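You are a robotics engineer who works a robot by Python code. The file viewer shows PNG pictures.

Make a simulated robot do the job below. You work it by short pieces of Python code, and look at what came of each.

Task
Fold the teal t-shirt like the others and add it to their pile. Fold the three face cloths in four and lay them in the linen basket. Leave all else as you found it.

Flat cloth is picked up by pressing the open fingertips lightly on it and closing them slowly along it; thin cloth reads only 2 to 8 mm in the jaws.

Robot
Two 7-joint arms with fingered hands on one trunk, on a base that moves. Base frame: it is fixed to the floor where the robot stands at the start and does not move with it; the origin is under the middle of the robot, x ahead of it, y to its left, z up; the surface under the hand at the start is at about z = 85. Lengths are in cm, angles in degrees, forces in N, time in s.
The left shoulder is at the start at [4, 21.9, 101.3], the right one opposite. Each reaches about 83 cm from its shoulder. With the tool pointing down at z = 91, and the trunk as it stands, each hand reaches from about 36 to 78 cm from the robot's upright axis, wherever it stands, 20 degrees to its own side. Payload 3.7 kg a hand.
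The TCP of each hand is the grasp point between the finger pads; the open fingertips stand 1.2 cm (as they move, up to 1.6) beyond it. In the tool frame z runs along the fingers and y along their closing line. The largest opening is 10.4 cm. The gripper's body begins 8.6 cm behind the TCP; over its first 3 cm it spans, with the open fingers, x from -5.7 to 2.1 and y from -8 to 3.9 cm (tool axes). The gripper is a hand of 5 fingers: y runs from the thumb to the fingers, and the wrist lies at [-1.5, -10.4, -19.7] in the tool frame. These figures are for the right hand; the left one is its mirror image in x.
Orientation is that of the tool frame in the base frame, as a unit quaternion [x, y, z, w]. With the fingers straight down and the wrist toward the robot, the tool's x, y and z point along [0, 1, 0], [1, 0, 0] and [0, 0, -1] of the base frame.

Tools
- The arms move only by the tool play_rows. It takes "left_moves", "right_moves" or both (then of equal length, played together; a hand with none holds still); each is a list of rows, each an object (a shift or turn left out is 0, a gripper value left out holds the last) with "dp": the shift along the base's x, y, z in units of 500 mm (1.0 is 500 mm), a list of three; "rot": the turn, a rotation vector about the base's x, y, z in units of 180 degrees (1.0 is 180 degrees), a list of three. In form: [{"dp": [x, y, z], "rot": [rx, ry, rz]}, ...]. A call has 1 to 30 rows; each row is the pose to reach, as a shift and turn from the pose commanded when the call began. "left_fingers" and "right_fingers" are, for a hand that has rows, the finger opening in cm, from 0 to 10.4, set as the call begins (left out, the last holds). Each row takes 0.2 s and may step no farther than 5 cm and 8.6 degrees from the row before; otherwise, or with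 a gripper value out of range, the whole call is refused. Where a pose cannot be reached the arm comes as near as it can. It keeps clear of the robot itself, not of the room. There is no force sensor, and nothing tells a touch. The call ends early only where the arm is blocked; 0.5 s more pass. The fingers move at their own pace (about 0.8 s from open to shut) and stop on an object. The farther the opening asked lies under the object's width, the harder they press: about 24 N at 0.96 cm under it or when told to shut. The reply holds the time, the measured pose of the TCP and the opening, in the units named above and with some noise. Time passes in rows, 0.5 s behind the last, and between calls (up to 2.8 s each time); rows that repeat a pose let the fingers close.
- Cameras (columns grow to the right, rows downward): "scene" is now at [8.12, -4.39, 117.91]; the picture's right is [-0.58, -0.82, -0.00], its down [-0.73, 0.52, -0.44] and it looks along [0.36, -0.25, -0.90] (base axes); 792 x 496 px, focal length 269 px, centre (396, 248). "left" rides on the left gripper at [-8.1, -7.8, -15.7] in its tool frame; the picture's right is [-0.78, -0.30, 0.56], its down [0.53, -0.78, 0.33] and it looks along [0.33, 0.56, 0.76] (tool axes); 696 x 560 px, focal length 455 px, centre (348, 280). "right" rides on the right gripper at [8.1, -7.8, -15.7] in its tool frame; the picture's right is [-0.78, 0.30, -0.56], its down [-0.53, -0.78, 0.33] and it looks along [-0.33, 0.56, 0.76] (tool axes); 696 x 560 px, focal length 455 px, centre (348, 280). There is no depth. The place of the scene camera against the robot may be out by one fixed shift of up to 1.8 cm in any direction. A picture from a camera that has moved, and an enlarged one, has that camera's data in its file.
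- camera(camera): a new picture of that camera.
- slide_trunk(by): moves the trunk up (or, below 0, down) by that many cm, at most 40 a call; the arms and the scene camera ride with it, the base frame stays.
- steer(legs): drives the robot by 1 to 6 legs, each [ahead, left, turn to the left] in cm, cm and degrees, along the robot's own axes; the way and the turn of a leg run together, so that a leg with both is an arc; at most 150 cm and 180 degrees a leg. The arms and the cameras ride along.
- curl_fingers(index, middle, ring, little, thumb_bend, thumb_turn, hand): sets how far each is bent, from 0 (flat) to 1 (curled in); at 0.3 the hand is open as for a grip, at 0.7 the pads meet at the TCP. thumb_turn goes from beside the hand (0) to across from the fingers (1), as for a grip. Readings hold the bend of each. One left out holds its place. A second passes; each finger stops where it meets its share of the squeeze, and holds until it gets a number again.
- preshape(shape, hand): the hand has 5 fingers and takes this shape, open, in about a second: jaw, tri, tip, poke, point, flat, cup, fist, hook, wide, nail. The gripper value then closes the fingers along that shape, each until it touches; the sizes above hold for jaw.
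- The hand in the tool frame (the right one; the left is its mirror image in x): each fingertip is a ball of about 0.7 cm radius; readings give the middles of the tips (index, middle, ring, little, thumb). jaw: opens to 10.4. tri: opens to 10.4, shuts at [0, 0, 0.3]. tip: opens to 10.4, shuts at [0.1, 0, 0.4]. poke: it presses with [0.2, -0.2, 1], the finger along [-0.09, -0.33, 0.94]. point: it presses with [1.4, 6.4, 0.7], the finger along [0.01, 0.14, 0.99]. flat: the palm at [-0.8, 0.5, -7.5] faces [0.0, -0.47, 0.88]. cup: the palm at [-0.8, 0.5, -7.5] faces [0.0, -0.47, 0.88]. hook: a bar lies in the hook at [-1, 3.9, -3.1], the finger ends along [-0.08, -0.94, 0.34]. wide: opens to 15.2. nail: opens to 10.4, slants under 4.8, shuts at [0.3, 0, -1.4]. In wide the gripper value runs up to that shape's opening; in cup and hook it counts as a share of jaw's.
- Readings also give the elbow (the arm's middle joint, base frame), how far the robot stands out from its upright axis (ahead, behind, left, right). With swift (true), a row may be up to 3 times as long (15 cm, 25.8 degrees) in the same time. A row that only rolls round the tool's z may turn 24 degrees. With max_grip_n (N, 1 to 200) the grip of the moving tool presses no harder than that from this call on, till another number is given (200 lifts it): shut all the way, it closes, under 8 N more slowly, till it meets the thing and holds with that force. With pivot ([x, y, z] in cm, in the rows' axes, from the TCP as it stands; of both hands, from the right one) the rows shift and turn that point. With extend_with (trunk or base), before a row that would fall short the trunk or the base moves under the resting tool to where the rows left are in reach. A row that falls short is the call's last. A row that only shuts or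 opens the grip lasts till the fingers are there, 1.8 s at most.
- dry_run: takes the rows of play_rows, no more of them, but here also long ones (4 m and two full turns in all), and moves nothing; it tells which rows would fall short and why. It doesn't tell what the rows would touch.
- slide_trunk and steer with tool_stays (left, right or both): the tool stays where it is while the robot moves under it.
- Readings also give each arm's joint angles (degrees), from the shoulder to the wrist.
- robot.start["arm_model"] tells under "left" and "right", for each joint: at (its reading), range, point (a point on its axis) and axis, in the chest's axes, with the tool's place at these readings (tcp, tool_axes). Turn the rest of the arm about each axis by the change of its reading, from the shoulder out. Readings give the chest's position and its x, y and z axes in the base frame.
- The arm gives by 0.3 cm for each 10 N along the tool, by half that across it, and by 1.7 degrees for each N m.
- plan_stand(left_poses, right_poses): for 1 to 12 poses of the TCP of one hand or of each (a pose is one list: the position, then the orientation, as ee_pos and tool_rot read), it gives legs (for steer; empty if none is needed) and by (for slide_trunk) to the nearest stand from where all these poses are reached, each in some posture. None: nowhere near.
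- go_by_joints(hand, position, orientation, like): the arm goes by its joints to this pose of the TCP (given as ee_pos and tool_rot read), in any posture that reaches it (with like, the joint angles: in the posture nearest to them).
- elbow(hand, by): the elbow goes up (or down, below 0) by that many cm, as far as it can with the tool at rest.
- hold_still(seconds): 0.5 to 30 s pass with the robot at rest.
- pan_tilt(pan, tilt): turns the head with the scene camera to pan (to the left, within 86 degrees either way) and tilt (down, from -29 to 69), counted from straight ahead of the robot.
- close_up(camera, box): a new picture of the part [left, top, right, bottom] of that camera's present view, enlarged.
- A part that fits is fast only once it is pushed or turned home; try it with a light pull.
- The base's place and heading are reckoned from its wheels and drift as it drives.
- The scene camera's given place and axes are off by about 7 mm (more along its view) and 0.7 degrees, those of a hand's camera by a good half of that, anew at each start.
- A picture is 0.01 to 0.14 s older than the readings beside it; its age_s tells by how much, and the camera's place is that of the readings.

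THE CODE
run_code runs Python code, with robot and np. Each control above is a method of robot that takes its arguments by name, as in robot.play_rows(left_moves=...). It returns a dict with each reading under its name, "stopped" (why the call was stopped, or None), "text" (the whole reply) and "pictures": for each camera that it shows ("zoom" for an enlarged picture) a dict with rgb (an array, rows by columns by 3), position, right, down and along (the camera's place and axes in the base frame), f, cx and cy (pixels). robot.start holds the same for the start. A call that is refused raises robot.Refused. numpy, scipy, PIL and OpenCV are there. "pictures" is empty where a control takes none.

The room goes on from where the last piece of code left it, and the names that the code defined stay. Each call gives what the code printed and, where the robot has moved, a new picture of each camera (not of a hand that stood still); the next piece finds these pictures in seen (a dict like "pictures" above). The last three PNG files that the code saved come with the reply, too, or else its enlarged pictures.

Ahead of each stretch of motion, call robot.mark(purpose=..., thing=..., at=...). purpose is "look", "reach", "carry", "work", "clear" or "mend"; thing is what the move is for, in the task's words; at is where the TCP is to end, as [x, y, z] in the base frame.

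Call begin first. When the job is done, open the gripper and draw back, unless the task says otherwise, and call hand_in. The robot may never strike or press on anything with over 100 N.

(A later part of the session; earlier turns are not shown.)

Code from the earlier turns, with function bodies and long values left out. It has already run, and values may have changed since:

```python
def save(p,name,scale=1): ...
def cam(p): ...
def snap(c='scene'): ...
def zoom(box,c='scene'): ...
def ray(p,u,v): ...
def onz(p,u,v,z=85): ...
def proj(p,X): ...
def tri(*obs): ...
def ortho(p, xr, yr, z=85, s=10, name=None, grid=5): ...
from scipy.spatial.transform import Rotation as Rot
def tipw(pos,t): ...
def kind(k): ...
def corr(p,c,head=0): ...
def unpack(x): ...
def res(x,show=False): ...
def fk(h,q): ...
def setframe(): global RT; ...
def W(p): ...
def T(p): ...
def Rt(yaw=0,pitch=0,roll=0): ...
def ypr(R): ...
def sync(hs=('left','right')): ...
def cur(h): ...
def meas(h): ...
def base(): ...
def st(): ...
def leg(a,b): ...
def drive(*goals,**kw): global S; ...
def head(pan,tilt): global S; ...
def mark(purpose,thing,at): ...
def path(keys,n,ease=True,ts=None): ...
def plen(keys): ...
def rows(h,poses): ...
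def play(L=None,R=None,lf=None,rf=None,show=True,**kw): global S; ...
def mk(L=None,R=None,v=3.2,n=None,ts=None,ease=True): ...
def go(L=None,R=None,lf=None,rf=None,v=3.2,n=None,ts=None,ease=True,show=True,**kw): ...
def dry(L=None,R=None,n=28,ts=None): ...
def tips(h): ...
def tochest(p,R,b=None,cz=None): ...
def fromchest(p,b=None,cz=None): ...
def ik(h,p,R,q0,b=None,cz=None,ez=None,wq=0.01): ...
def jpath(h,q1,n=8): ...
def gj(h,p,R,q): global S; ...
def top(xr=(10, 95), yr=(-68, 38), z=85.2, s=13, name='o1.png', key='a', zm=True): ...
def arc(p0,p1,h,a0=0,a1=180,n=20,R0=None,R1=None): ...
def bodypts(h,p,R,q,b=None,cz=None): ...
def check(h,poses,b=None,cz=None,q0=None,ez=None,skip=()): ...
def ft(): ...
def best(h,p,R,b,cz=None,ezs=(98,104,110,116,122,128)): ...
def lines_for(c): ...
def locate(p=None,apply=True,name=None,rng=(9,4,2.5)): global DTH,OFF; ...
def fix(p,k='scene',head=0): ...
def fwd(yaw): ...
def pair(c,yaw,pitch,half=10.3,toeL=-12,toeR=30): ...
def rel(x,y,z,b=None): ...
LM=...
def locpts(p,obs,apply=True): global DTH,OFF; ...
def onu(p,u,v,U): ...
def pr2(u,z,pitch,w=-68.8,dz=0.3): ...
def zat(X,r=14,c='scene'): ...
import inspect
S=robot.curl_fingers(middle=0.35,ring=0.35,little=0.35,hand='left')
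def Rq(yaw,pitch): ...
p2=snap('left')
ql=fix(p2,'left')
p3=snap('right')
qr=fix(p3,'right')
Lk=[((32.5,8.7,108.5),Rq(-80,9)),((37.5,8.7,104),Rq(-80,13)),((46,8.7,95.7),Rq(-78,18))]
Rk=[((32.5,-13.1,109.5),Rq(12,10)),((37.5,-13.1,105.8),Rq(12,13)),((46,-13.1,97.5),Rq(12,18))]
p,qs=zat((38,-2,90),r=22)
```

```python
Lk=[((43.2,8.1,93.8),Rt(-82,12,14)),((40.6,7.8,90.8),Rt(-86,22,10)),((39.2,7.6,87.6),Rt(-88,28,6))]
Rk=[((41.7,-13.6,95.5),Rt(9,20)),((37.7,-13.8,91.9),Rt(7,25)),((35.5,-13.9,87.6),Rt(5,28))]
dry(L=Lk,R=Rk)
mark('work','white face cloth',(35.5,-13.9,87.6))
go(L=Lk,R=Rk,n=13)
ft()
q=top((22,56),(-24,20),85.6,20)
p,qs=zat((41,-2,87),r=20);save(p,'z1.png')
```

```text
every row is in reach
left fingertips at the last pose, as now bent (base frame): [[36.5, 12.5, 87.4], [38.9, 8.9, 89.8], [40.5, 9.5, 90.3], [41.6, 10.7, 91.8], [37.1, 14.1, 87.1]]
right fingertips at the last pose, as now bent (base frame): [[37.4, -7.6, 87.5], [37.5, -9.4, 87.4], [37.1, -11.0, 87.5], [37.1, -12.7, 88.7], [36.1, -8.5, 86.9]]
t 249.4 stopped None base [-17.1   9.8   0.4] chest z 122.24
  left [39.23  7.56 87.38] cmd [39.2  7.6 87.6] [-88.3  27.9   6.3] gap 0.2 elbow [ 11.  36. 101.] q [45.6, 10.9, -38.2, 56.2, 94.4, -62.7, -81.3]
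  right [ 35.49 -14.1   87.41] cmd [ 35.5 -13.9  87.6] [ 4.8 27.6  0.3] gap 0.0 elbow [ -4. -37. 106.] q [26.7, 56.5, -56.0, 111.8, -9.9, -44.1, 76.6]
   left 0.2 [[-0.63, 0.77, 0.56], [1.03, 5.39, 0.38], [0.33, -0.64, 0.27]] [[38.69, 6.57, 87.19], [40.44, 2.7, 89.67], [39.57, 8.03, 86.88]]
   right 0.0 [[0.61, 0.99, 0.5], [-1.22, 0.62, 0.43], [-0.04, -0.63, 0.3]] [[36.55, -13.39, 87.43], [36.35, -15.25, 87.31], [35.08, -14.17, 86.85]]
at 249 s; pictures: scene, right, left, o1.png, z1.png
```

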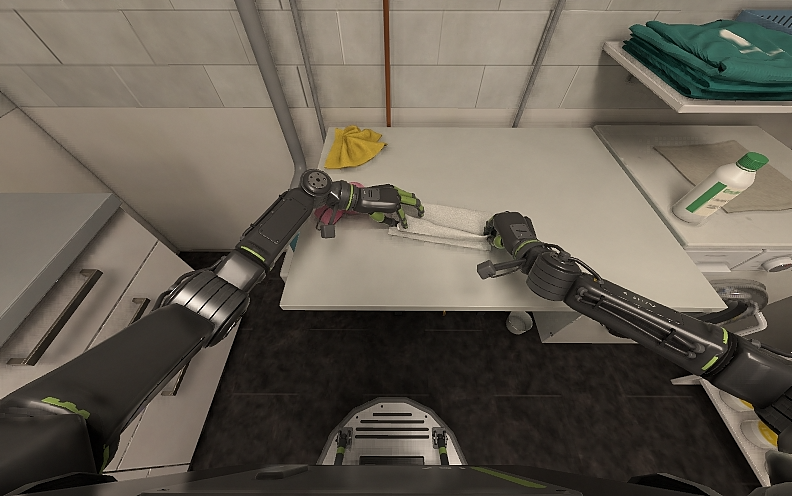

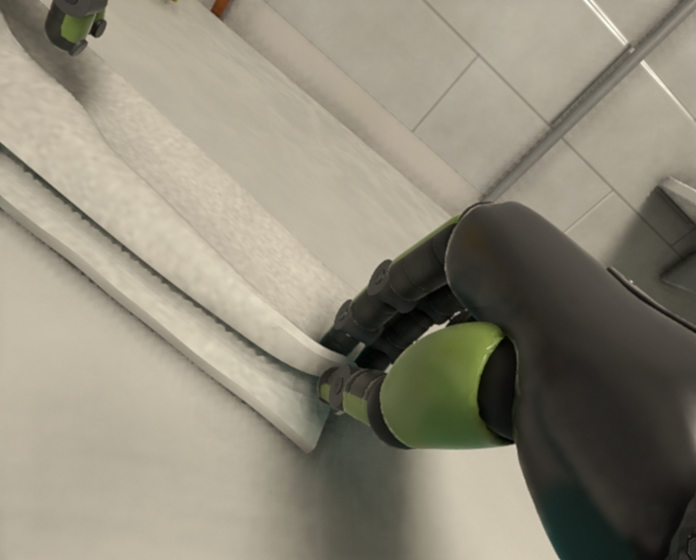

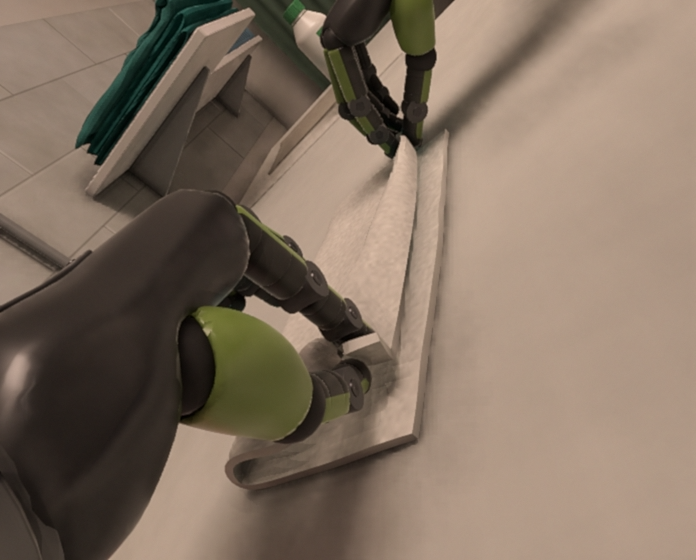

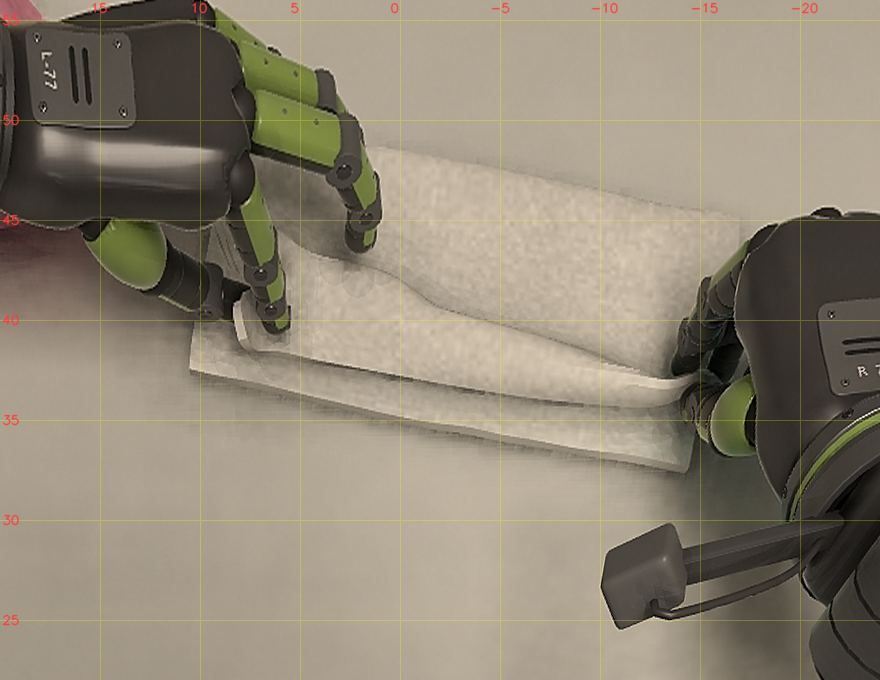

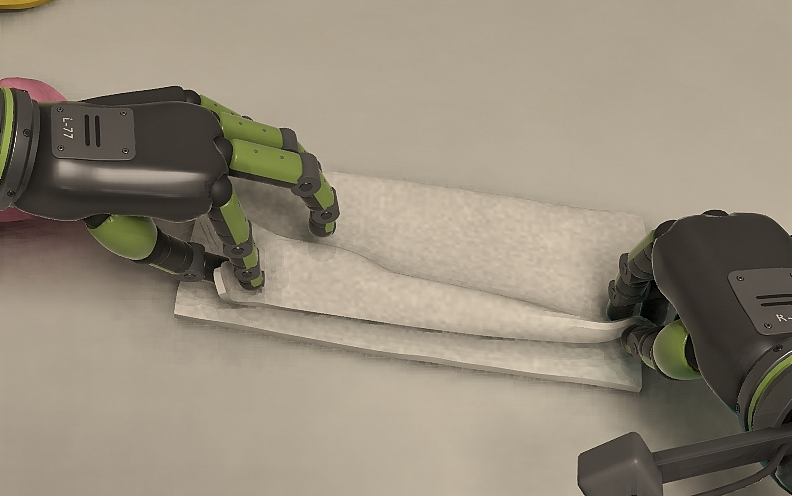

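```python
RLf=cur('left')[1];RRf=cur('right')[1]
go(L=[(38.6,7.8,87.6)],R=[(34.7,-13.7,87.6)],n=3,show=False)
mark('clear','white face cloth',(29,-14,93))
go(L=[(38.4,9.5,87.9),(38.2,11.6,88.0),(38,13,89.2),(37,15,95)],R=[(33,-13.5,87.9),(31,-13.3,88.0),(29.8,-13.4,89.2),(29,-15,94)],lf=3.2,rf=3.2,n=12,ts=[0,.2,.45,.65,1])
q=top((22,56),(-24,20),85.8,20)
p,qs=zat((41,-2,87),r=20);save(p,'z1.png')
```

```text
t 253.4 stopped None base [-17.1   9.8   0.4] chest z 122.28
  left [36.88 14.93 94.85] cmd [37. 15. 95.] [-88.2  27.7   6.3] gap 3.27 elbow [  9.  44. 102.] q [44.5, 24.7, -35.3, 75.4, 97.9, -68.3, -69.5]
  right [ 28.92 -15.21  93.72] cmd [ 29. -15.  94.] [ 4.8 27.6  0.3] gap 3.17 elbow [ -7. -41. 112.] q [23.2, 70.1, -52.7, 131.1, -6.2, -51.8, 79.7]
at 253 s; pictures: scene, right, left, o1.png, z1.png
```

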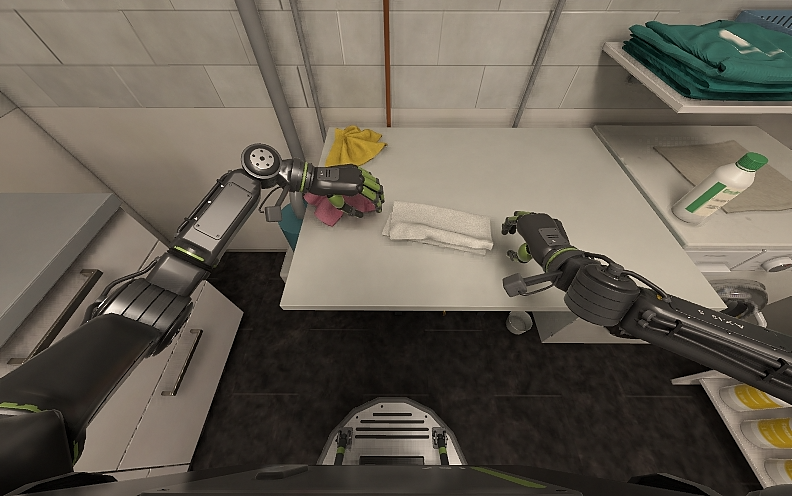

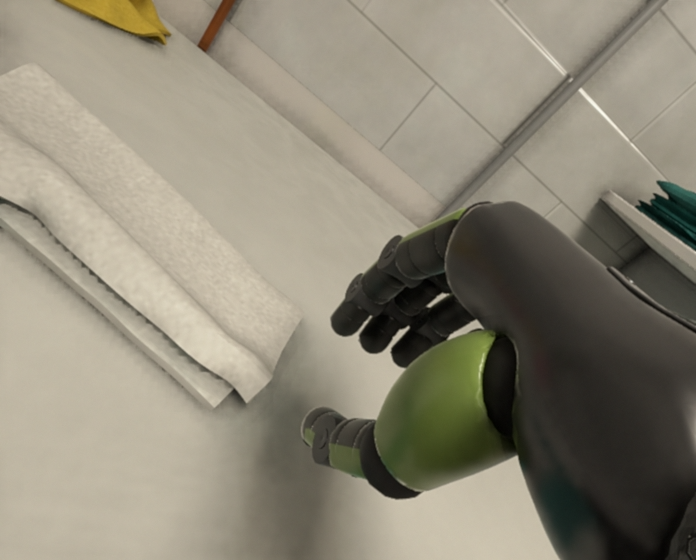

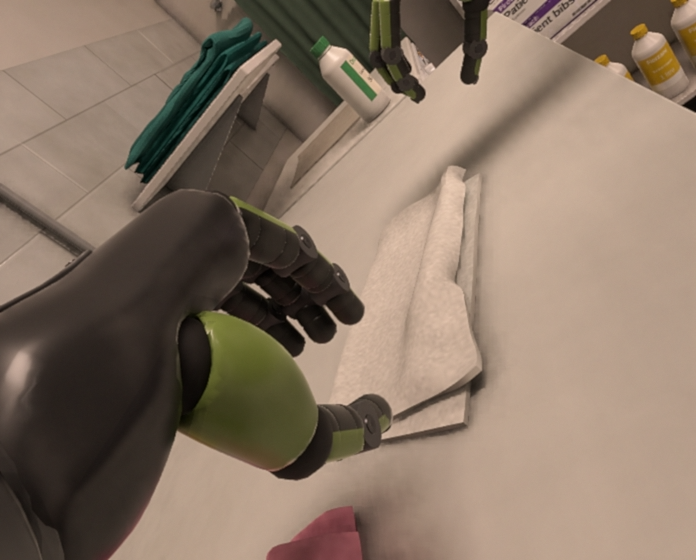

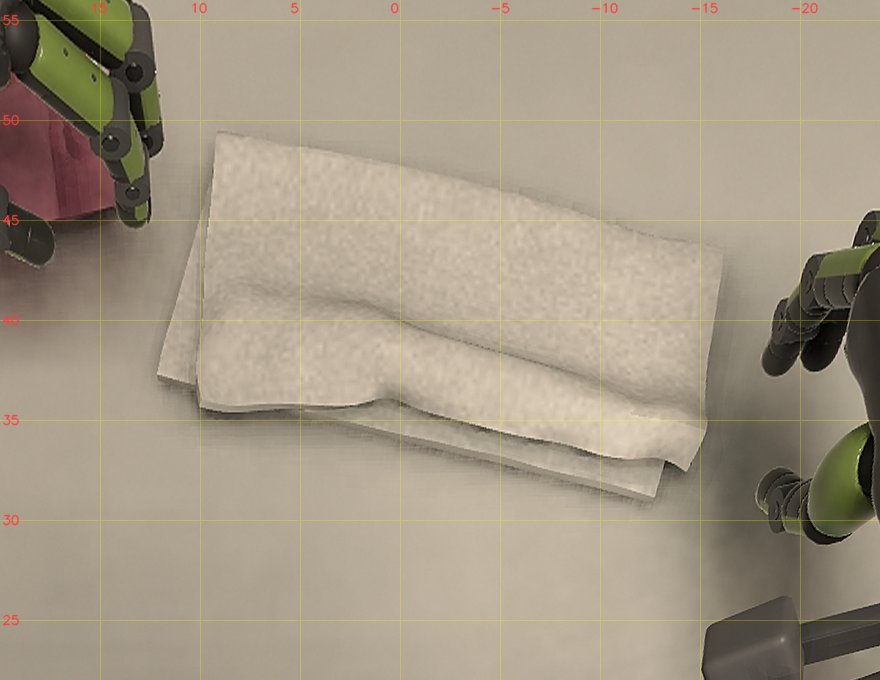

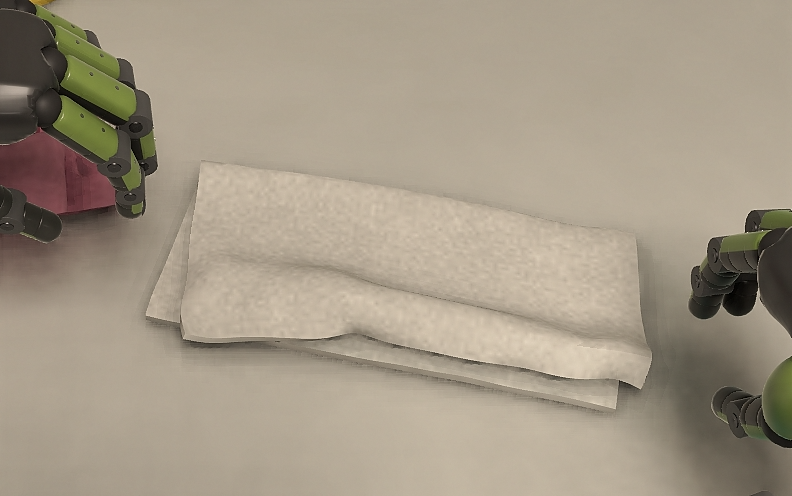

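```python
qr=fix(seen['right'],'right');ql=fix(seen['left'],'left')
print('peakR',tri((qs,652,354),(qr,271,376),(ql,452,166)))
print('TR',tri((qs,642,387),(qr,247,402)),'BR',tri((qs,617,404),(qr,214,407),(ql,480,175)))
print('TL',tri((qs,184,337),(ql,481,370)),'BL',tri((qs,147,316),(ql,467,424)))
print('kink',tri((qs,352,331),(ql,456,283)),'FR',tri((qs,637,234),(qr,302,317)),'FL',tri((qs,202,161),(qr,34,63)))
for y in(77,65):
    check('right',[((34,-9,87.3),Rt(y,0)),((37,2,87.3),Rt(y,0)),((43,9,86.3),Rt(y,-6)),((40,-3,97),Rt(y,15)),((38,-13,88),Rt(y,30))])
```

```text
peakR (array([ 33.2, -14.3,  87.6]), [0.23, 0.36, 0.54])
TR (array([ 31.5, -13.7,  87.3]), [0.01, 0.01]) BR (array([ 31.5, -12.7,  85.5]), [0.21, 0.19, 0.31])
TL (array([35.6, 10. , 86.1]), [0.0, 0.0]) BL (array([37.6, 12.1, 85.3]), [0.06, 0.06])
kink (array([36.1,  0.8, 85.9]), [0.11, 0.11]) FR (array([ 43.6, -16.2,  85.6]), [0.14, 0.14]) FL (array([47.6,  9.1, 87.6]), [0.01, 0.01])
right [34.  -9.  87.3] [77. -0.  0.] q [46, 41, -48, 81, 86, -70, -54] err 0.0 lim 45 el [6, -31, 106] (np.float64(9.6), 'thumbbase', 'table')
right [37.   2.  87.3] [77. -0.  0.] q [53, 25, -54, 73, 79, -68, -46] err 0.0 lim 47 el [11, -24, 106] (np.float64(9.6), 'thumbbase', 'table')
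right [43.   9.  86.3] [77. -6.  0.] q [65, 4, -58, 38, 76, -67, -54] err 0.0 lim 27 el [16, -12, 110] (np.float64(9.1), 'thumbbase', 'table')
right [40 -3 97] [77. 15.  0.] q [54, 31, -40, 71, 94, -74, -57] err 0.0 lim 41 el [11, -27, 107] (np.float64(17.6), 'thumbbase', 'table')
right [ 38 -13  88] [77. 30.  0.] q [41, 34, -26, 52, 109, -79, -90] err 0.0 lim 36 el [6, -29, 103] (np.float64(6.3), 'thumbbase', 'table')
right [34.  -9.  87.3] [65. -0.  0.] q [41, 41, -43, 87, 77, -67, -39] err 0.0 lim 48 el [5, -32, 105] (np.float64(9.6), 'thumbbase', 'table')
right [37.   2.  87.3] [65. -0.  0.] q [48, 26, -50, 80, 68, -66, -30] err 0.0 lim 49 el [10, -25, 104] (np.float64(9.6), 'thumbbase', 'table')
right [43.   9.  86.3] [65. -6. -0.] q [61, 6, -55, 48, 66, -65, -36] err 0.0 lim 29 el [15, -14, 108] (np.float64(9.1), 'thumbbase', 'table')
right [40 -3 97] [65. 15.  0.] q [49, 33, -37, 81, 84, -67, -41] err 0.0 lim 48 el [9, -28, 106] (np.float64(16.9), 'elbow', 'table')
right [ 38 -13  88] [65. 30.  0.] q [30, 35, -17, 67, 103, -67, -78] err 0.0 lim 48 el [2, -30, 101] (np.float64(6.3), 'thumbbase', 'table')
at 253 s; pictures: none, as the robot has not moved
```

```python
Lk=[((30,27,101),Rt(-50,24,3)),((22,37,104),Rt(-15,20))]
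Rk=[((32,-12.5,93.5),Rt(45,12)),((34.2,-10,90),Rt(77,0))]
dry(L=Lk,R=Rk)
mark('work','white face cloth',(37.2,1,87.2))
go(L=Lk,R=Rk,rf=5.0,n=15,show=False)
go(R=[(34.2,-10,87.25),(35.6,-4.5,87.2),(37.2,1,87.2),(38.5,0,89.5),(39.9,-2,90.5)],n=16,ts=[0,.25,.48,.7,.85,1])
ft()
q=top((22,56),(-24,20),85.8,20)
```

```text
left hand would fall short: row 28 (row 28: joint 4 at its end (1 is at the shoulder); short by 0.4 cm and 1.0 degrees; the last pose is in reach with the trunk moved by -10.0 cm; with extend_with the robot looks for a place from which the rows are in reach)
left fingertips at the last pose, as now bent (base frame): [[17.6, 39.0, 104.4], [17.8, 40.7, 104.4], [17.8, 42.4, 104.7], [17.8, 43.9, 106.0], [13.2, 40.1, 102.9]]
right fingertips at the last pose, as now bent (base frame): [[34.2, -2.4, 89.5], [35.9, -2.6, 89.5], [37.5, -2.6, 89.9], [39.1, -2.6, 91.1], [34.4, -7.2, 89.6]]
t 261.2 stopped None base [-17.1   9.8   0.4] chest z 122.23
  left [ 22.49  36.56 103.94] cmd [ 22.  37. 104.] [-16.2  20.1  -0. ] gap 3.27 elbow [-14.  62. 111.] q [-15.0, 68.1, 16.1, 143.9, 47.6, -57.3, 34.3]
  right [39.88 -2.27 90.31] cmd [39.9 -2.  90.5] [76.7 -0.1  0.1] gap 4.89 elbow [ 13. -27. 113.] q [70.4, 32.5, -77.6, 66.9, 102.7, -59.6, -52.2]
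   left 3.27 [[-0.55, 2.29, 0.43], [1.05, 2.3, 0.32], [-0.01, -2.45, 0.29]] [[24.55, 35.39, 104.32], [24.96, 36.94, 104.43], [20.37, 37.16, 102.83]]
   right 4.89 [[0.6, 3.19, 0.37], [-1.11, 3.14, 0.39], [-0.09, -3.3, 0.26]] [[40.03, 0.97, 89.93], [41.68, 0.53, 89.91], [39.21, -5.5, 90.06]]
at 261 s; pictures: scene, right, left, o1.png
```

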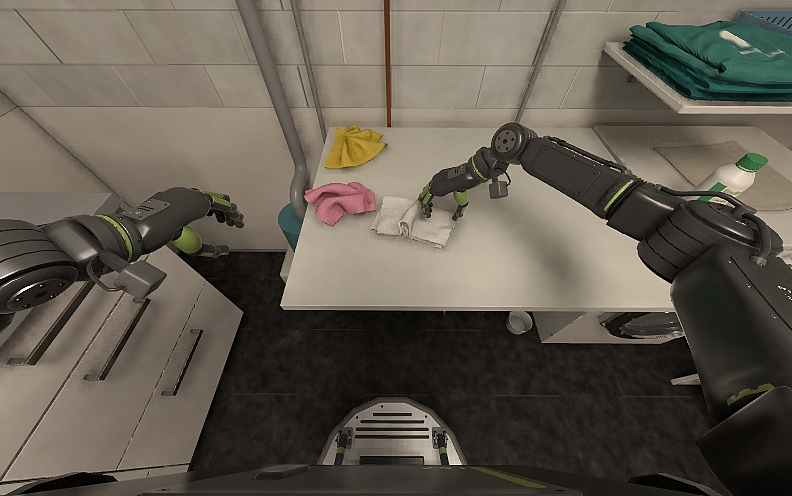

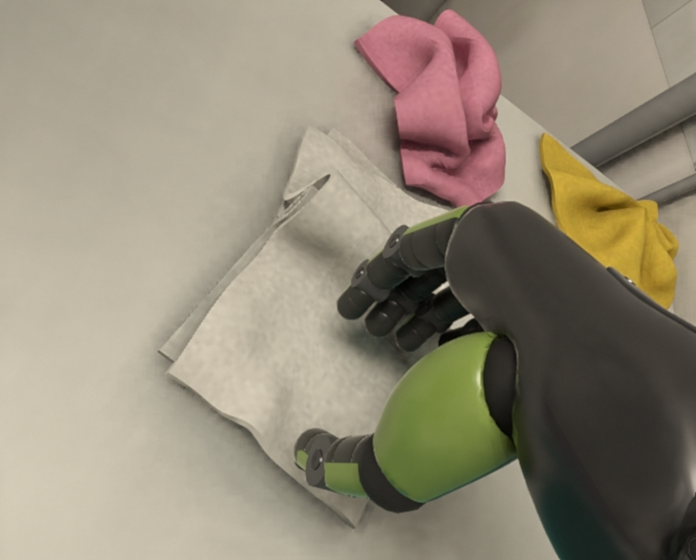

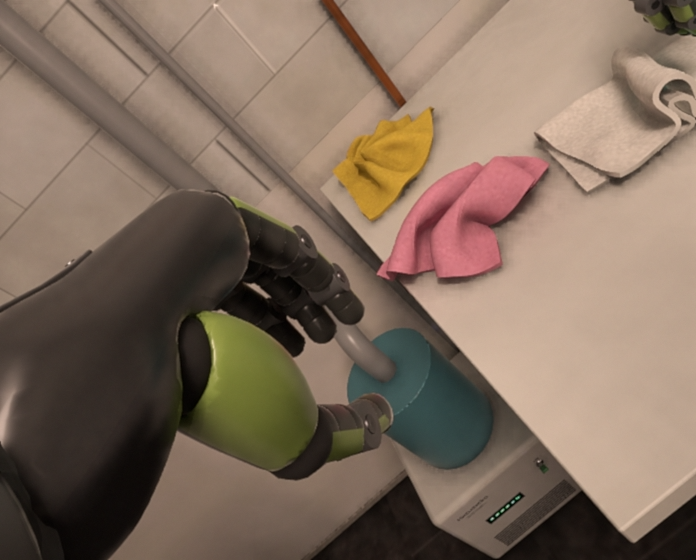

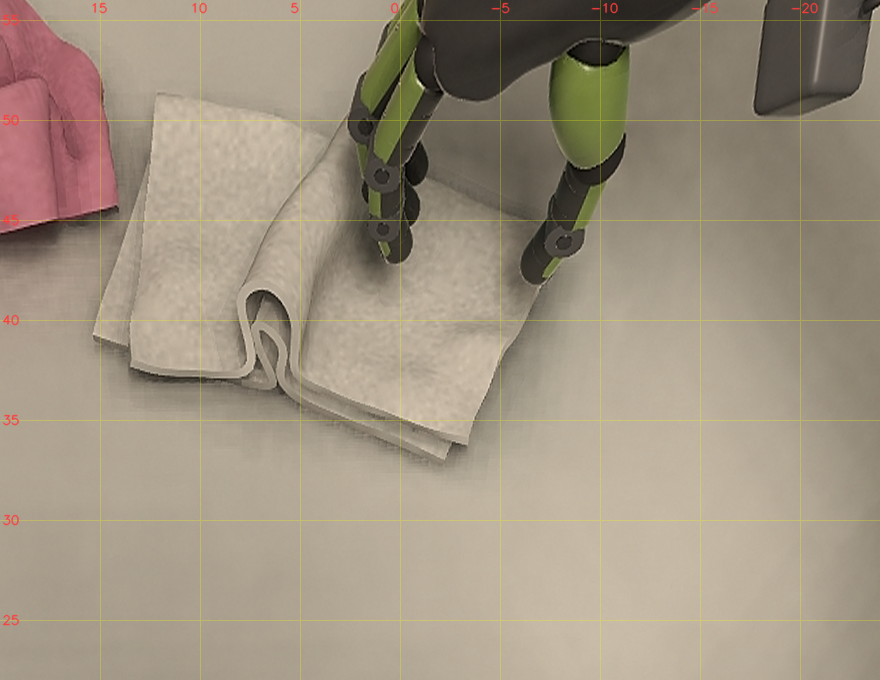

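```python
p,qs=zat((42,4,87),r=15);save(p,'z1.png')
p2,ql=zat((42,4,87),r=14,c='left');save(p2,'z2.png')
qr=fix(seen['right'],'right')
a=ortho(qr,(28,56),(-12,20),z=85.8,s=22,name='o2.png',grid=2)
```

```text
at 261 s; pictures: z1.png, z2.png, o2.png
```

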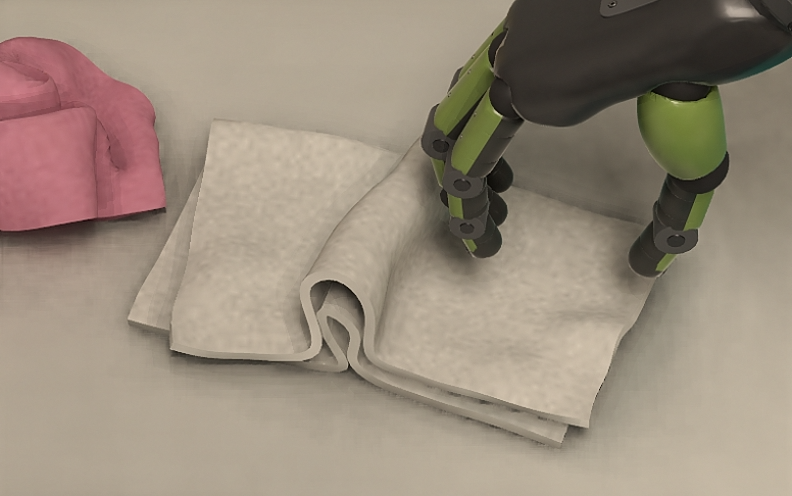

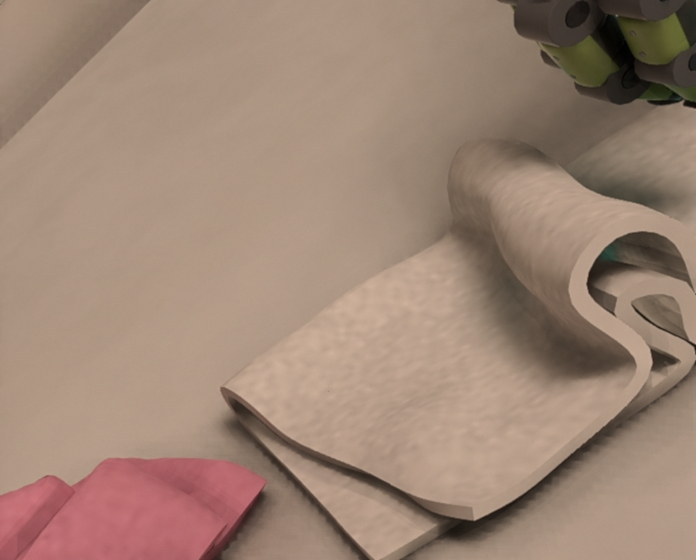

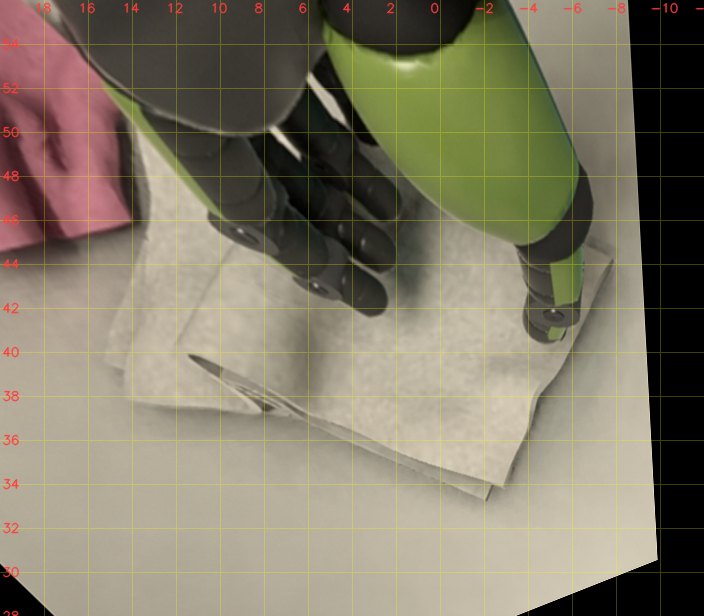

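```python
mark('reach','white face cloth',(41.7,4.2,86.8))
Rk=[((40.3,-1.2,92.6),Rt(75,0)),((41.3,2.6,92.9),Rt(72,0)),((41.7,4.2,91),Rt(71,0)),((41.7,4.25,86.75),Rt(71,0))]
go(R=Rk,rf=6.4,n=12,show=False)
ft()
mark('work','white face cloth',(41.7,4.2,86.9))
go(R=[(41.7,4.25,86.9)],rf=0,max_grip_n=7.5,n=9,ease=False)
ft()
p,qs=zat((42,4,87),r=15);save(p,'z1.png')
p2,ql=zat((42,4,87),r=14,c='left');save(p2,'z2.png')
```

```text
left 3.27 [[-0.55, 2.29, 0.43], [1.05, 2.3, 0.32], [-0.01, -2.45, 0.29]] [[24.5, 35.42, 104.34], [24.92, 36.96, 104.45], [20.33, 37.19, 102.85]]
   right 6.29 [[0.51, 3.89, 0.42], [-1.1, 3.93, 0.45], [0.05, -4.02, 0.3]] [[42.49, 7.92, 86.45], [44.03, 7.44, 86.41], [40.36, 0.29, 86.54]]
t 266.2 stopped None base [-17.1   9.8   0.4] chest z 122.18
  left [ 22.35  36.66 103.93] cmd [ 22.  37. 104.] [-16.2  20.1  -0. ] gap 3.27 elbow [-14.  61. 110.] q [-14.8, 68.3, 16.1, 144.0, 47.7, -57.4, 34.4]
  right [41.81  4.14 86.97] cmd [41.7   4.25 86.9 ] [71.1  0.1  0.2] gap 0.11 elbow [ 16. -22. 112.] q [68.9, 22.1, -80.0, 58.8, 98.2, -52.4, -45.2]
   left 3.27 [[-0.55, 2.29, 0.43], [1.05, 2.3, 0.32], [-0.01, -2.45, 0.29]] [[24.41, 35.49, 104.31], [24.83, 37.04, 104.42], [20.24, 37.26, 102.82]]
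   right 0.11 [[0.59, 0.86, 0.59], [-1.1, 0.89, 0.49], [0.01, -1.7, 0.36]] [[41.53, 5.15, 86.38], [43.13, 4.63, 86.48], [41.24, 2.54, 86.61]]
at 267 s; pictures: scene, right, z1.png, z2.png
```

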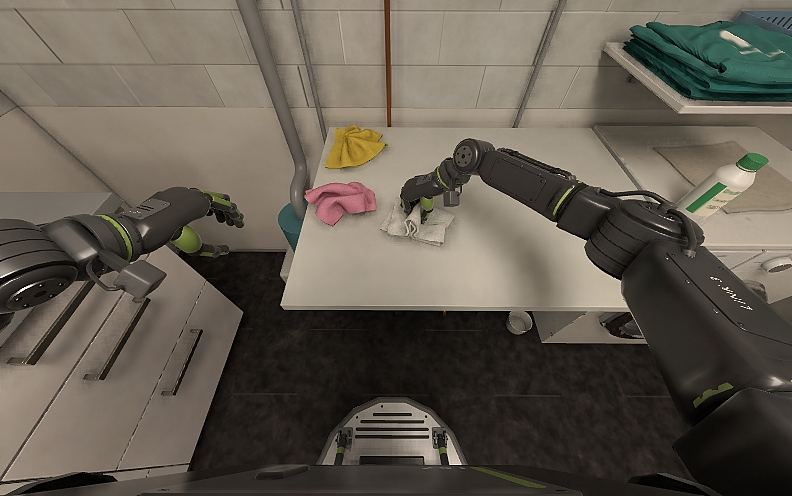

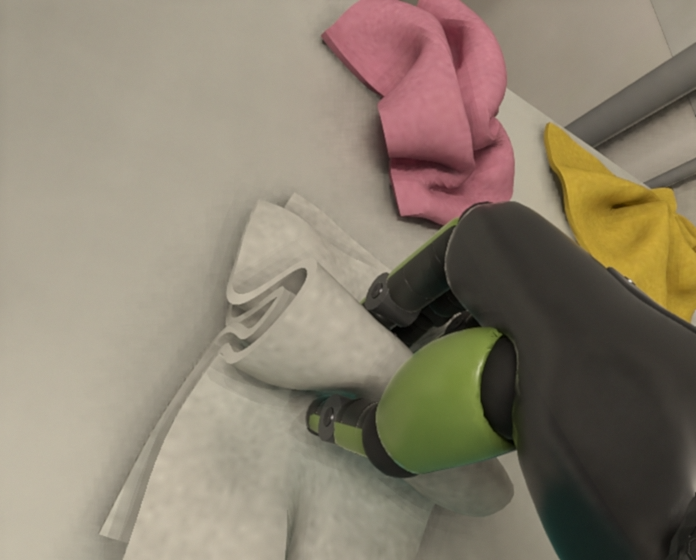

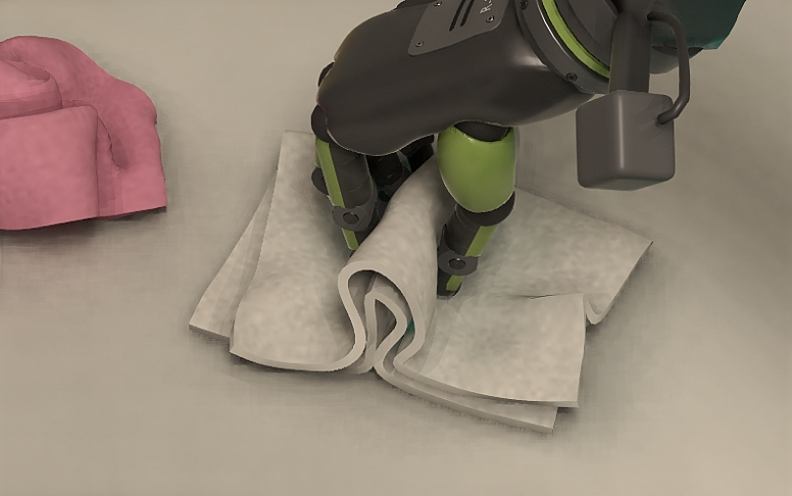

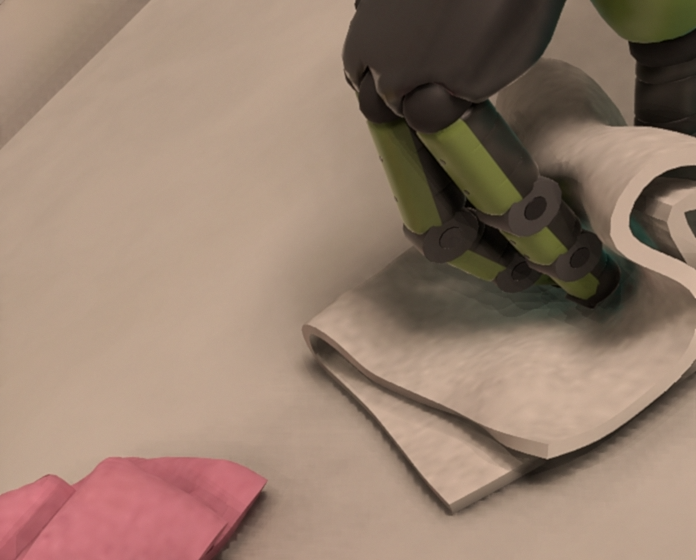

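```python
mark('work','white face cloth',(37,0,104))
go(R=[((41.5,4,92),Rt(71,0)),((37,0,104),Rt(62,3))],rf=0,max_grip_n=10,n=12)
ft()
p,qs=zat((37,0,100),r=14);save(p,'z1.png')
```

```text
t 269.6 stopped None base [-17.1   9.8   0.4] chest z 122.18
  left [ 22.34  36.64 103.98] cmd [ 22.  37. 104.] [-16.2  20.1  -0. ] gap 3.27 elbow [-14.  61. 110.] q [-14.9, 68.2, 16.1, 143.9, 47.7, -57.3, 34.3]
  right [ 36.95  -0.26 103.78] cmd [ 37.   0. 104.] [62.1  2.8  0. ] gap 0.02 elbow [ 12. -32. 119.] q [82.2, 41.5, -76.9, 90.7, 94.3, -59.3, -15.8]
   left 3.27 [[-0.55, 2.29, 0.43], [1.05, 2.3, 0.32], [-0.01, -2.45, 0.29]] [[24.4, 35.48, 104.36], [24.81, 37.02, 104.47], [20.22, 37.25, 102.87]]
   right 0.02 [[0.6, 0.5, 0.48], [-1.04, 0.63, 0.53], [-0.21, -1.77, 0.43]] [[36.67, 0.49, 103.32], [38.18, -0.16, 103.28], [36.32, -1.9, 103.26]]
at 270 s; pictures: scene, right, z1.png
```

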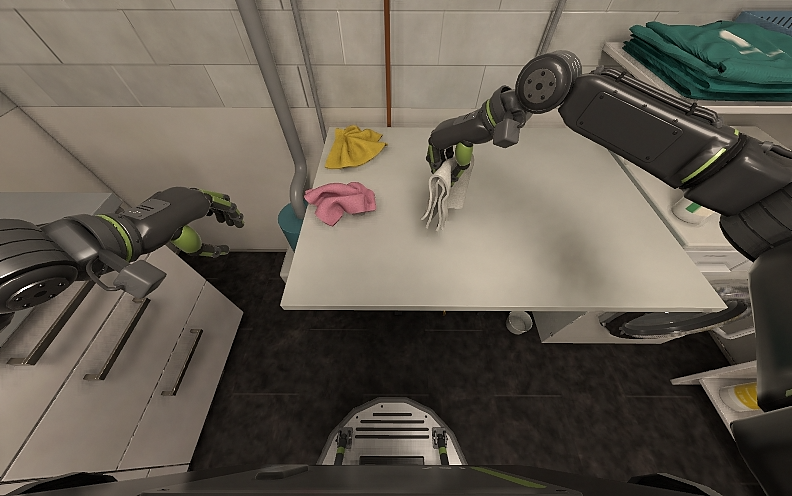

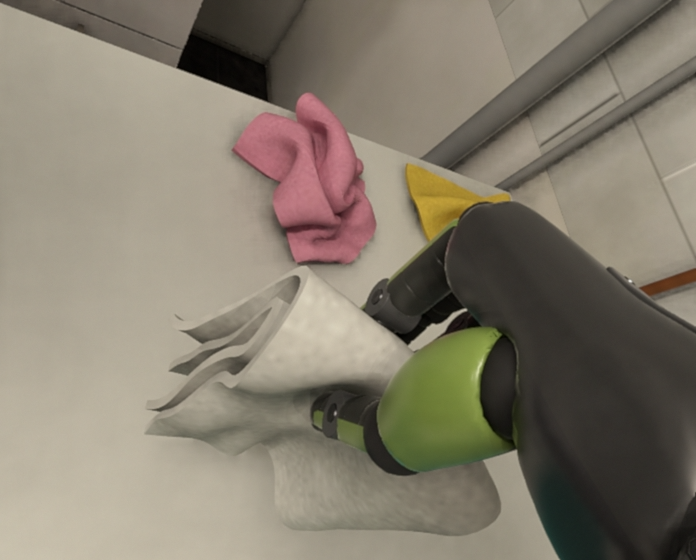

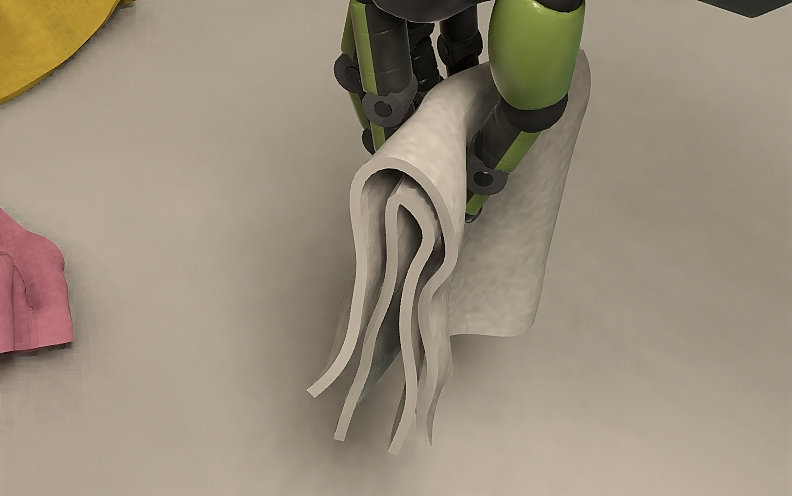

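```python
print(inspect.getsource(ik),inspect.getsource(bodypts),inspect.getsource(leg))
print(LM)
for b in[(1,-84,12),(2,-82,0),(2,-80,15)]:
    print(b)
    for ez in(None,):
        check('right',[(rel(50,-14,128,b),Rt(b[2],35)),((72,-110,127),Rt(0,45)),((87.5,-110,120),Rt(0,48)),((84,-110,115.5),Rt(0,35)),((80.5,-110,112.5),Rt(0,25)),((87.5,-124,120),Rt(0,48)),((87.5,-96,120),Rt(0,48))],b=b,cz=122.3,ez=ez)
```

```text
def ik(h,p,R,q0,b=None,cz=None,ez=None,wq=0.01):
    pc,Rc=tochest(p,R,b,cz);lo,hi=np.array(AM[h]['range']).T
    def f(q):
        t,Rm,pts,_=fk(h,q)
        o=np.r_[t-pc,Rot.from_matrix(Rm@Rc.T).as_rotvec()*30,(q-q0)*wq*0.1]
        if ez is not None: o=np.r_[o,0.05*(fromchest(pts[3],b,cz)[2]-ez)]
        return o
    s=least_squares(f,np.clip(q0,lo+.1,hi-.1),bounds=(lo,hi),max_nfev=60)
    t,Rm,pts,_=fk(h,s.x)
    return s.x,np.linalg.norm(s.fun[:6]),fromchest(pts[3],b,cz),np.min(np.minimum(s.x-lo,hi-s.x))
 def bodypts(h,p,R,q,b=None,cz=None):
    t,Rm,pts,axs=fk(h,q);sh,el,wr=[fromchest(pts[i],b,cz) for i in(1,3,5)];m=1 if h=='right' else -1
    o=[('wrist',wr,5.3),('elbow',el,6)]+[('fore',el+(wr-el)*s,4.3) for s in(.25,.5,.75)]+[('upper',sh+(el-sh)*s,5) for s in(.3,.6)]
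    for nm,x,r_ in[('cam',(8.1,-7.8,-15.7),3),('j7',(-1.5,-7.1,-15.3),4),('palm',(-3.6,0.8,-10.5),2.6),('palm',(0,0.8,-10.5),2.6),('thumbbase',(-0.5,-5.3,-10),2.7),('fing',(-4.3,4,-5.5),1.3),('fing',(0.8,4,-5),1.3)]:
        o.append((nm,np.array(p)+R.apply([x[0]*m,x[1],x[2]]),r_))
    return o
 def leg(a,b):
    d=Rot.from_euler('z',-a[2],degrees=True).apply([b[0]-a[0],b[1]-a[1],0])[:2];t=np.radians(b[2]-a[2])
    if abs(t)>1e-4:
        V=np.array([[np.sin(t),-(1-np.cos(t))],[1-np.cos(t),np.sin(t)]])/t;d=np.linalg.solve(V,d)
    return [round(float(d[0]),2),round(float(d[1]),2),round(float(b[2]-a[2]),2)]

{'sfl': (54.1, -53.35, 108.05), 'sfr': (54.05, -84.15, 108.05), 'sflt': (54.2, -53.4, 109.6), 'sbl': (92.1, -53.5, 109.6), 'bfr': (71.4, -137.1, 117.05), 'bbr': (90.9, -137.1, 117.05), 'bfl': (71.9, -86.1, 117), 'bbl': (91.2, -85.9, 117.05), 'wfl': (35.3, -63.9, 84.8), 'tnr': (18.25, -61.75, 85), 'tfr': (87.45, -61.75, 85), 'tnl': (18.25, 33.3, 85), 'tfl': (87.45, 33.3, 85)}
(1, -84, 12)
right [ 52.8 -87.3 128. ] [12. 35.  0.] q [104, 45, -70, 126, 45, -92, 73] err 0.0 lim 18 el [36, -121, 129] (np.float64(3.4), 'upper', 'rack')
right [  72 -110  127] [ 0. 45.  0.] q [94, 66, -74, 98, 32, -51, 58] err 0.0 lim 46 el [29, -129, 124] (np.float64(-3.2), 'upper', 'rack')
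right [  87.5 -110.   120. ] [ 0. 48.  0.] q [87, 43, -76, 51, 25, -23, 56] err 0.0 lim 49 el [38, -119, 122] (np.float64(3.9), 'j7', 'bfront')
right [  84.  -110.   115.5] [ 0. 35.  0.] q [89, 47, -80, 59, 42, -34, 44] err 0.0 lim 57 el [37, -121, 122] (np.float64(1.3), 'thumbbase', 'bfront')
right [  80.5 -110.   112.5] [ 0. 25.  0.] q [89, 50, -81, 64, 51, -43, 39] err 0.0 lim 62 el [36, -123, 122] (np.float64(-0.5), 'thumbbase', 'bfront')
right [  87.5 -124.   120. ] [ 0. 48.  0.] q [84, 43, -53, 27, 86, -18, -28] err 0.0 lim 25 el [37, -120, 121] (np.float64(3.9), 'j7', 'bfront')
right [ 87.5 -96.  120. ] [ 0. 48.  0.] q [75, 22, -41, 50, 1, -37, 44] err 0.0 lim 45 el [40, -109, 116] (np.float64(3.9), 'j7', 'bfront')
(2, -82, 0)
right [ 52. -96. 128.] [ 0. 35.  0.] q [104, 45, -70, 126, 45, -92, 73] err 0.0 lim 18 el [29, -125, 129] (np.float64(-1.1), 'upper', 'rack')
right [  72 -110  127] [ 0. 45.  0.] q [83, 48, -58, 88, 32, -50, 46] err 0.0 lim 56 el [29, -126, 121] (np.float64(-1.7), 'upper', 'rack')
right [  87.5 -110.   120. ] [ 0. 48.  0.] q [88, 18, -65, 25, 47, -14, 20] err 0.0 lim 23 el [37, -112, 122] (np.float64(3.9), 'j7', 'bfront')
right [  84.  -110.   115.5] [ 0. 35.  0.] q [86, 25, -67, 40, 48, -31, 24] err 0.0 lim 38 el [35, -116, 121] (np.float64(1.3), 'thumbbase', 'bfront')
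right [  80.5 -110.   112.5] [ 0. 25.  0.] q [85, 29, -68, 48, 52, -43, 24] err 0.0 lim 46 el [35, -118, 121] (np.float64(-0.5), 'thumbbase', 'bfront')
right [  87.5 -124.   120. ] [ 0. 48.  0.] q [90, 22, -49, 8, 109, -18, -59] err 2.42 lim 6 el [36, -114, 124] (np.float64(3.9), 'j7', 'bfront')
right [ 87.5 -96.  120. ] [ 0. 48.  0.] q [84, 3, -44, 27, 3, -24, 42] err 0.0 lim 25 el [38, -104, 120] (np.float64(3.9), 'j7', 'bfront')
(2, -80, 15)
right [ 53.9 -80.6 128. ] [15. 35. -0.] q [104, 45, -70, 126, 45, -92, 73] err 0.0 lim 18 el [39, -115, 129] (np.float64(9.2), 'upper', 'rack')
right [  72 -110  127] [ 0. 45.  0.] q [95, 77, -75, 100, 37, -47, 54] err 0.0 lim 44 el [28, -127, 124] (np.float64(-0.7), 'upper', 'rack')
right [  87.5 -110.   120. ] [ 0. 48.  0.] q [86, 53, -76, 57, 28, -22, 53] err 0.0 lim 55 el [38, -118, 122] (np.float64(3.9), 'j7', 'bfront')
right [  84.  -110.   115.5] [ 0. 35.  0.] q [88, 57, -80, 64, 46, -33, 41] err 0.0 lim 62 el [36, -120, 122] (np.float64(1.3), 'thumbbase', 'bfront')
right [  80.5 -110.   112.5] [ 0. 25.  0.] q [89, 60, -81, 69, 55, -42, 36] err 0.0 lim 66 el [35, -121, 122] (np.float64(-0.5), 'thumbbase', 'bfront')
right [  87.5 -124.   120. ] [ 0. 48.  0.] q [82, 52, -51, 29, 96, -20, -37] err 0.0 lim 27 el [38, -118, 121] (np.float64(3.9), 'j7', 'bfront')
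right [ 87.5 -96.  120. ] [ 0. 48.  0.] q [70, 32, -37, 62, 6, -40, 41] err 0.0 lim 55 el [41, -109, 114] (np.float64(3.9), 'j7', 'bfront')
at 270 s; pictures: none, as the robot has not moved
```

```python
Rk=[((38,-5,116),Rt(30,18)),(rel(56,-21,129),Rt(-6,36))]
dry(R=Rk)
mark('carry','white face cloth',(81.5,-126.5,112.6))
go(R=Rk,n=16)
b=(3,-84,12);b0=base()
el=T(S['right_elbow']);elr=Rot.from_euler('z',-b0[2],degrees=True).apply(el-[b0[0],b0[1],0]);print('elbow rel',elr,'at stand',rel(*elr,b))
head(-35,40)
```

```text
every row is in reach
right fingertips at the last pose, as now bent (base frame): [[40.2, -4.2, 128.8], [40.4, -5.9, 128.9], [39.8, -7.6, 128.9], [39.2, -9.1, 130.0], [38.4, -5.1, 127.6]]
t 273.7 stopped None base [-17.1   9.8   0.4] chest z 122.44
  left [ 22.36  36.65 103.97] cmd [ 22.  37. 104.] [-16.2  20.1  -0. ] gap 3.27 elbow [-14.  61. 111.] q [-14.9, 68.1, 15.8, 143.8, 47.5, -57.2, 34.3]
  right [ 38.98 -10.96 128.81] cmd [ 39.07 -10.8  129.  ] [-6.1 35.8  0.1] gap 0.02 elbow [  8. -35. 128.] q [102.8, 51.0, -72.0, 116.1, 41.6, -84.0, 66.1]
elbow rel [ 24.73729726 -45.22681422 127.87      ] at stand [  36.59991138 -123.09532651  127.87      ]
at 275 s; pictures: scene, right
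```

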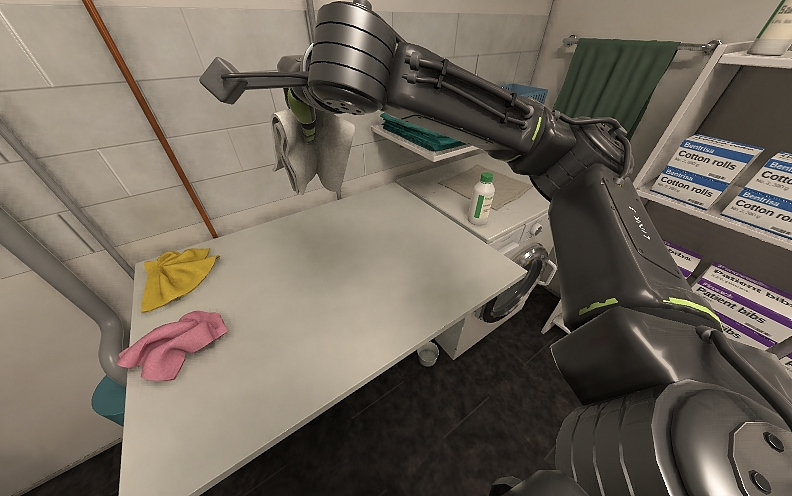

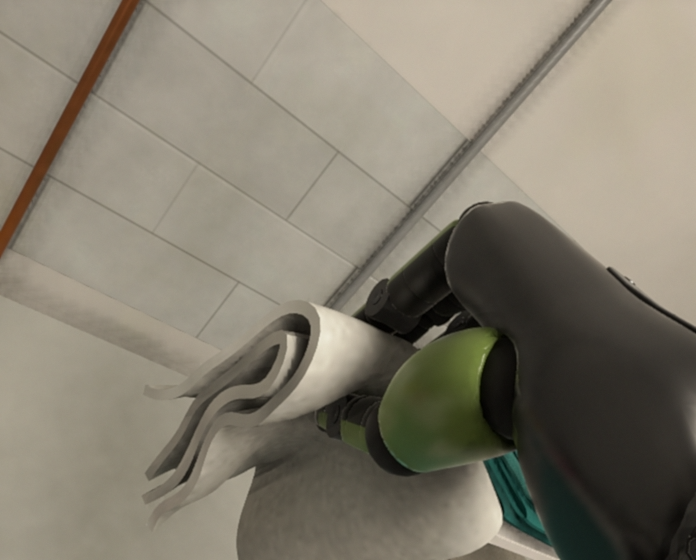

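```python
for ez in(120,114,110,106):
    q=check('right',[(rel(56,-21,129,b),Rt(6,36))],b=b,cz=122.3,ez=ez)
print()
q=check('right',[(rel(56,-21,129,b),Rt(6,36))],b=b,cz=122.3,ez=110)
check('right',[((74,-108,128),Rt(2,42)),((84,-126,124),Rt(-3,46)),((85,-126.5,119),Rt(-3,46)),((81.5,-126.5,112.6),Rt(-3,22)),((76,-120,126),Rt(0,30))],b=b,cz=122.3,q0=q)
```

```text
right [ 62.1 -92.9 129. ] [ 6. 36.  0.] q [81, 41, -44, 116, 31, -95, 51] err 0.0 lim 20 el [40, -119, 120] (np.float64(6.2), 'upper', 'rack')
right [ 62.1 -92.9 129. ] [ 6. 36.  0.] q [70, 27, -25, 116, 19, -102, 34] err 0.0 lim 13 el [41, -112, 114] (np.float64(8.6), 'upper', 'rack')
right [ 62.1 -92.9 129. ] [ 6. 36.  0.] q [64, 11, -11, 116, 4, -106, 16] err 0.0 lim 9 el [41, -104, 111] (np.float64(11.0), 'upper', 'rack')
right [ 62.1 -92.9 129. ] [ 6. 36.  0.] q [63, 0, -3, 116, -7, -106, 3] err 0.01 lim 9 el [40, -98, 110] (np.float64(12.8), 'upper', 'rack')

right [ 62.1 -92.9 129. ] [ 6. 36.  0.] q [64, 11, -11, 116, 4, -106, 16] err 0.0 lim 9 el [41, -104, 111] (np.float64(11.0), 'upper', 'rack')
right [  74 -108  128] [ 2. 42.  0.] q [60, 24, 3, 95, 14, -77, 3] err 0.0 lim 38 el [40, -112, 110] (np.float64(8.8), 'upper', 'rack')
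right [  84 -126  124] [-3. 46.  0.] q [68, 35, 10, 55, 29, -47, -20] err 0.0 lim 53 el [39, -117, 114] (np.float64(6.7), 'upper', 'rack')
right [  85.  -126.5  119. ] [-3. 46.  0.] q [63, 34, 11, 52, 33, -40, -24] err 0.0 lim 50 el [39, -117, 112] (np.float64(2.8), 'thumbbase', 'bfront')
right [  81.5 -126.5  112.6] [-3. 22.  0.] q [68, 36, 5, 46, 25, -61, -16] err 0.0 lim 44 el [39, -118, 115] (np.float64(0.2), 'thumbbase', 'bfront')
right [  76 -120  126] [ 0. 30.  0.] q [68, 35, 5, 74, 24, -79, -6] err 0.0 lim 36 el [39, -117, 115] (np.float64(6.6), 'upper', 'rack')
at 275 s; pictures: none, as the robot has not moved
```

```python
S=robot.elbow(hand='right',by=-14);sync()
drive((-10,-72,8))
head(0,54)
locate(name='o1.png',apply=False)
```

```text
[[1.07, -82.19, 7.62]]
t 282.0 stopped None base [ -9.7 -71.    7.9] chest z 122.16
  left [ 25.48 -39.38 103.9 ] cmd [ 25.48 -39.38 103.9 ] [-8.1 20.  -0.3] gap 3.27 elbow [-14. -20. 111.] q [-14.9, 68.4, 16.1, 143.9, 47.8, -57.3, 34.5]
  right [ 48.42 -84.14 128.89] cmd [ 48.42 -84.14 128.89] [ 1.9 35.8  0. ] gap 0.02 elbow [  26. -103.  114.] q [70.2, 28.0, -25.6, 115.9, 19.2, -102.8, 34.8]
shift [ 0.07  1.05 -0.04] inliers [(0, 82, -0.5), (1, 10, 0.17), (2, 31, 0.02), (3, 72, 0.24), (4, 30, -0.0), (5, 20, -0.35)]
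at 284 s; pictures: scene, right, left, o1.png
```

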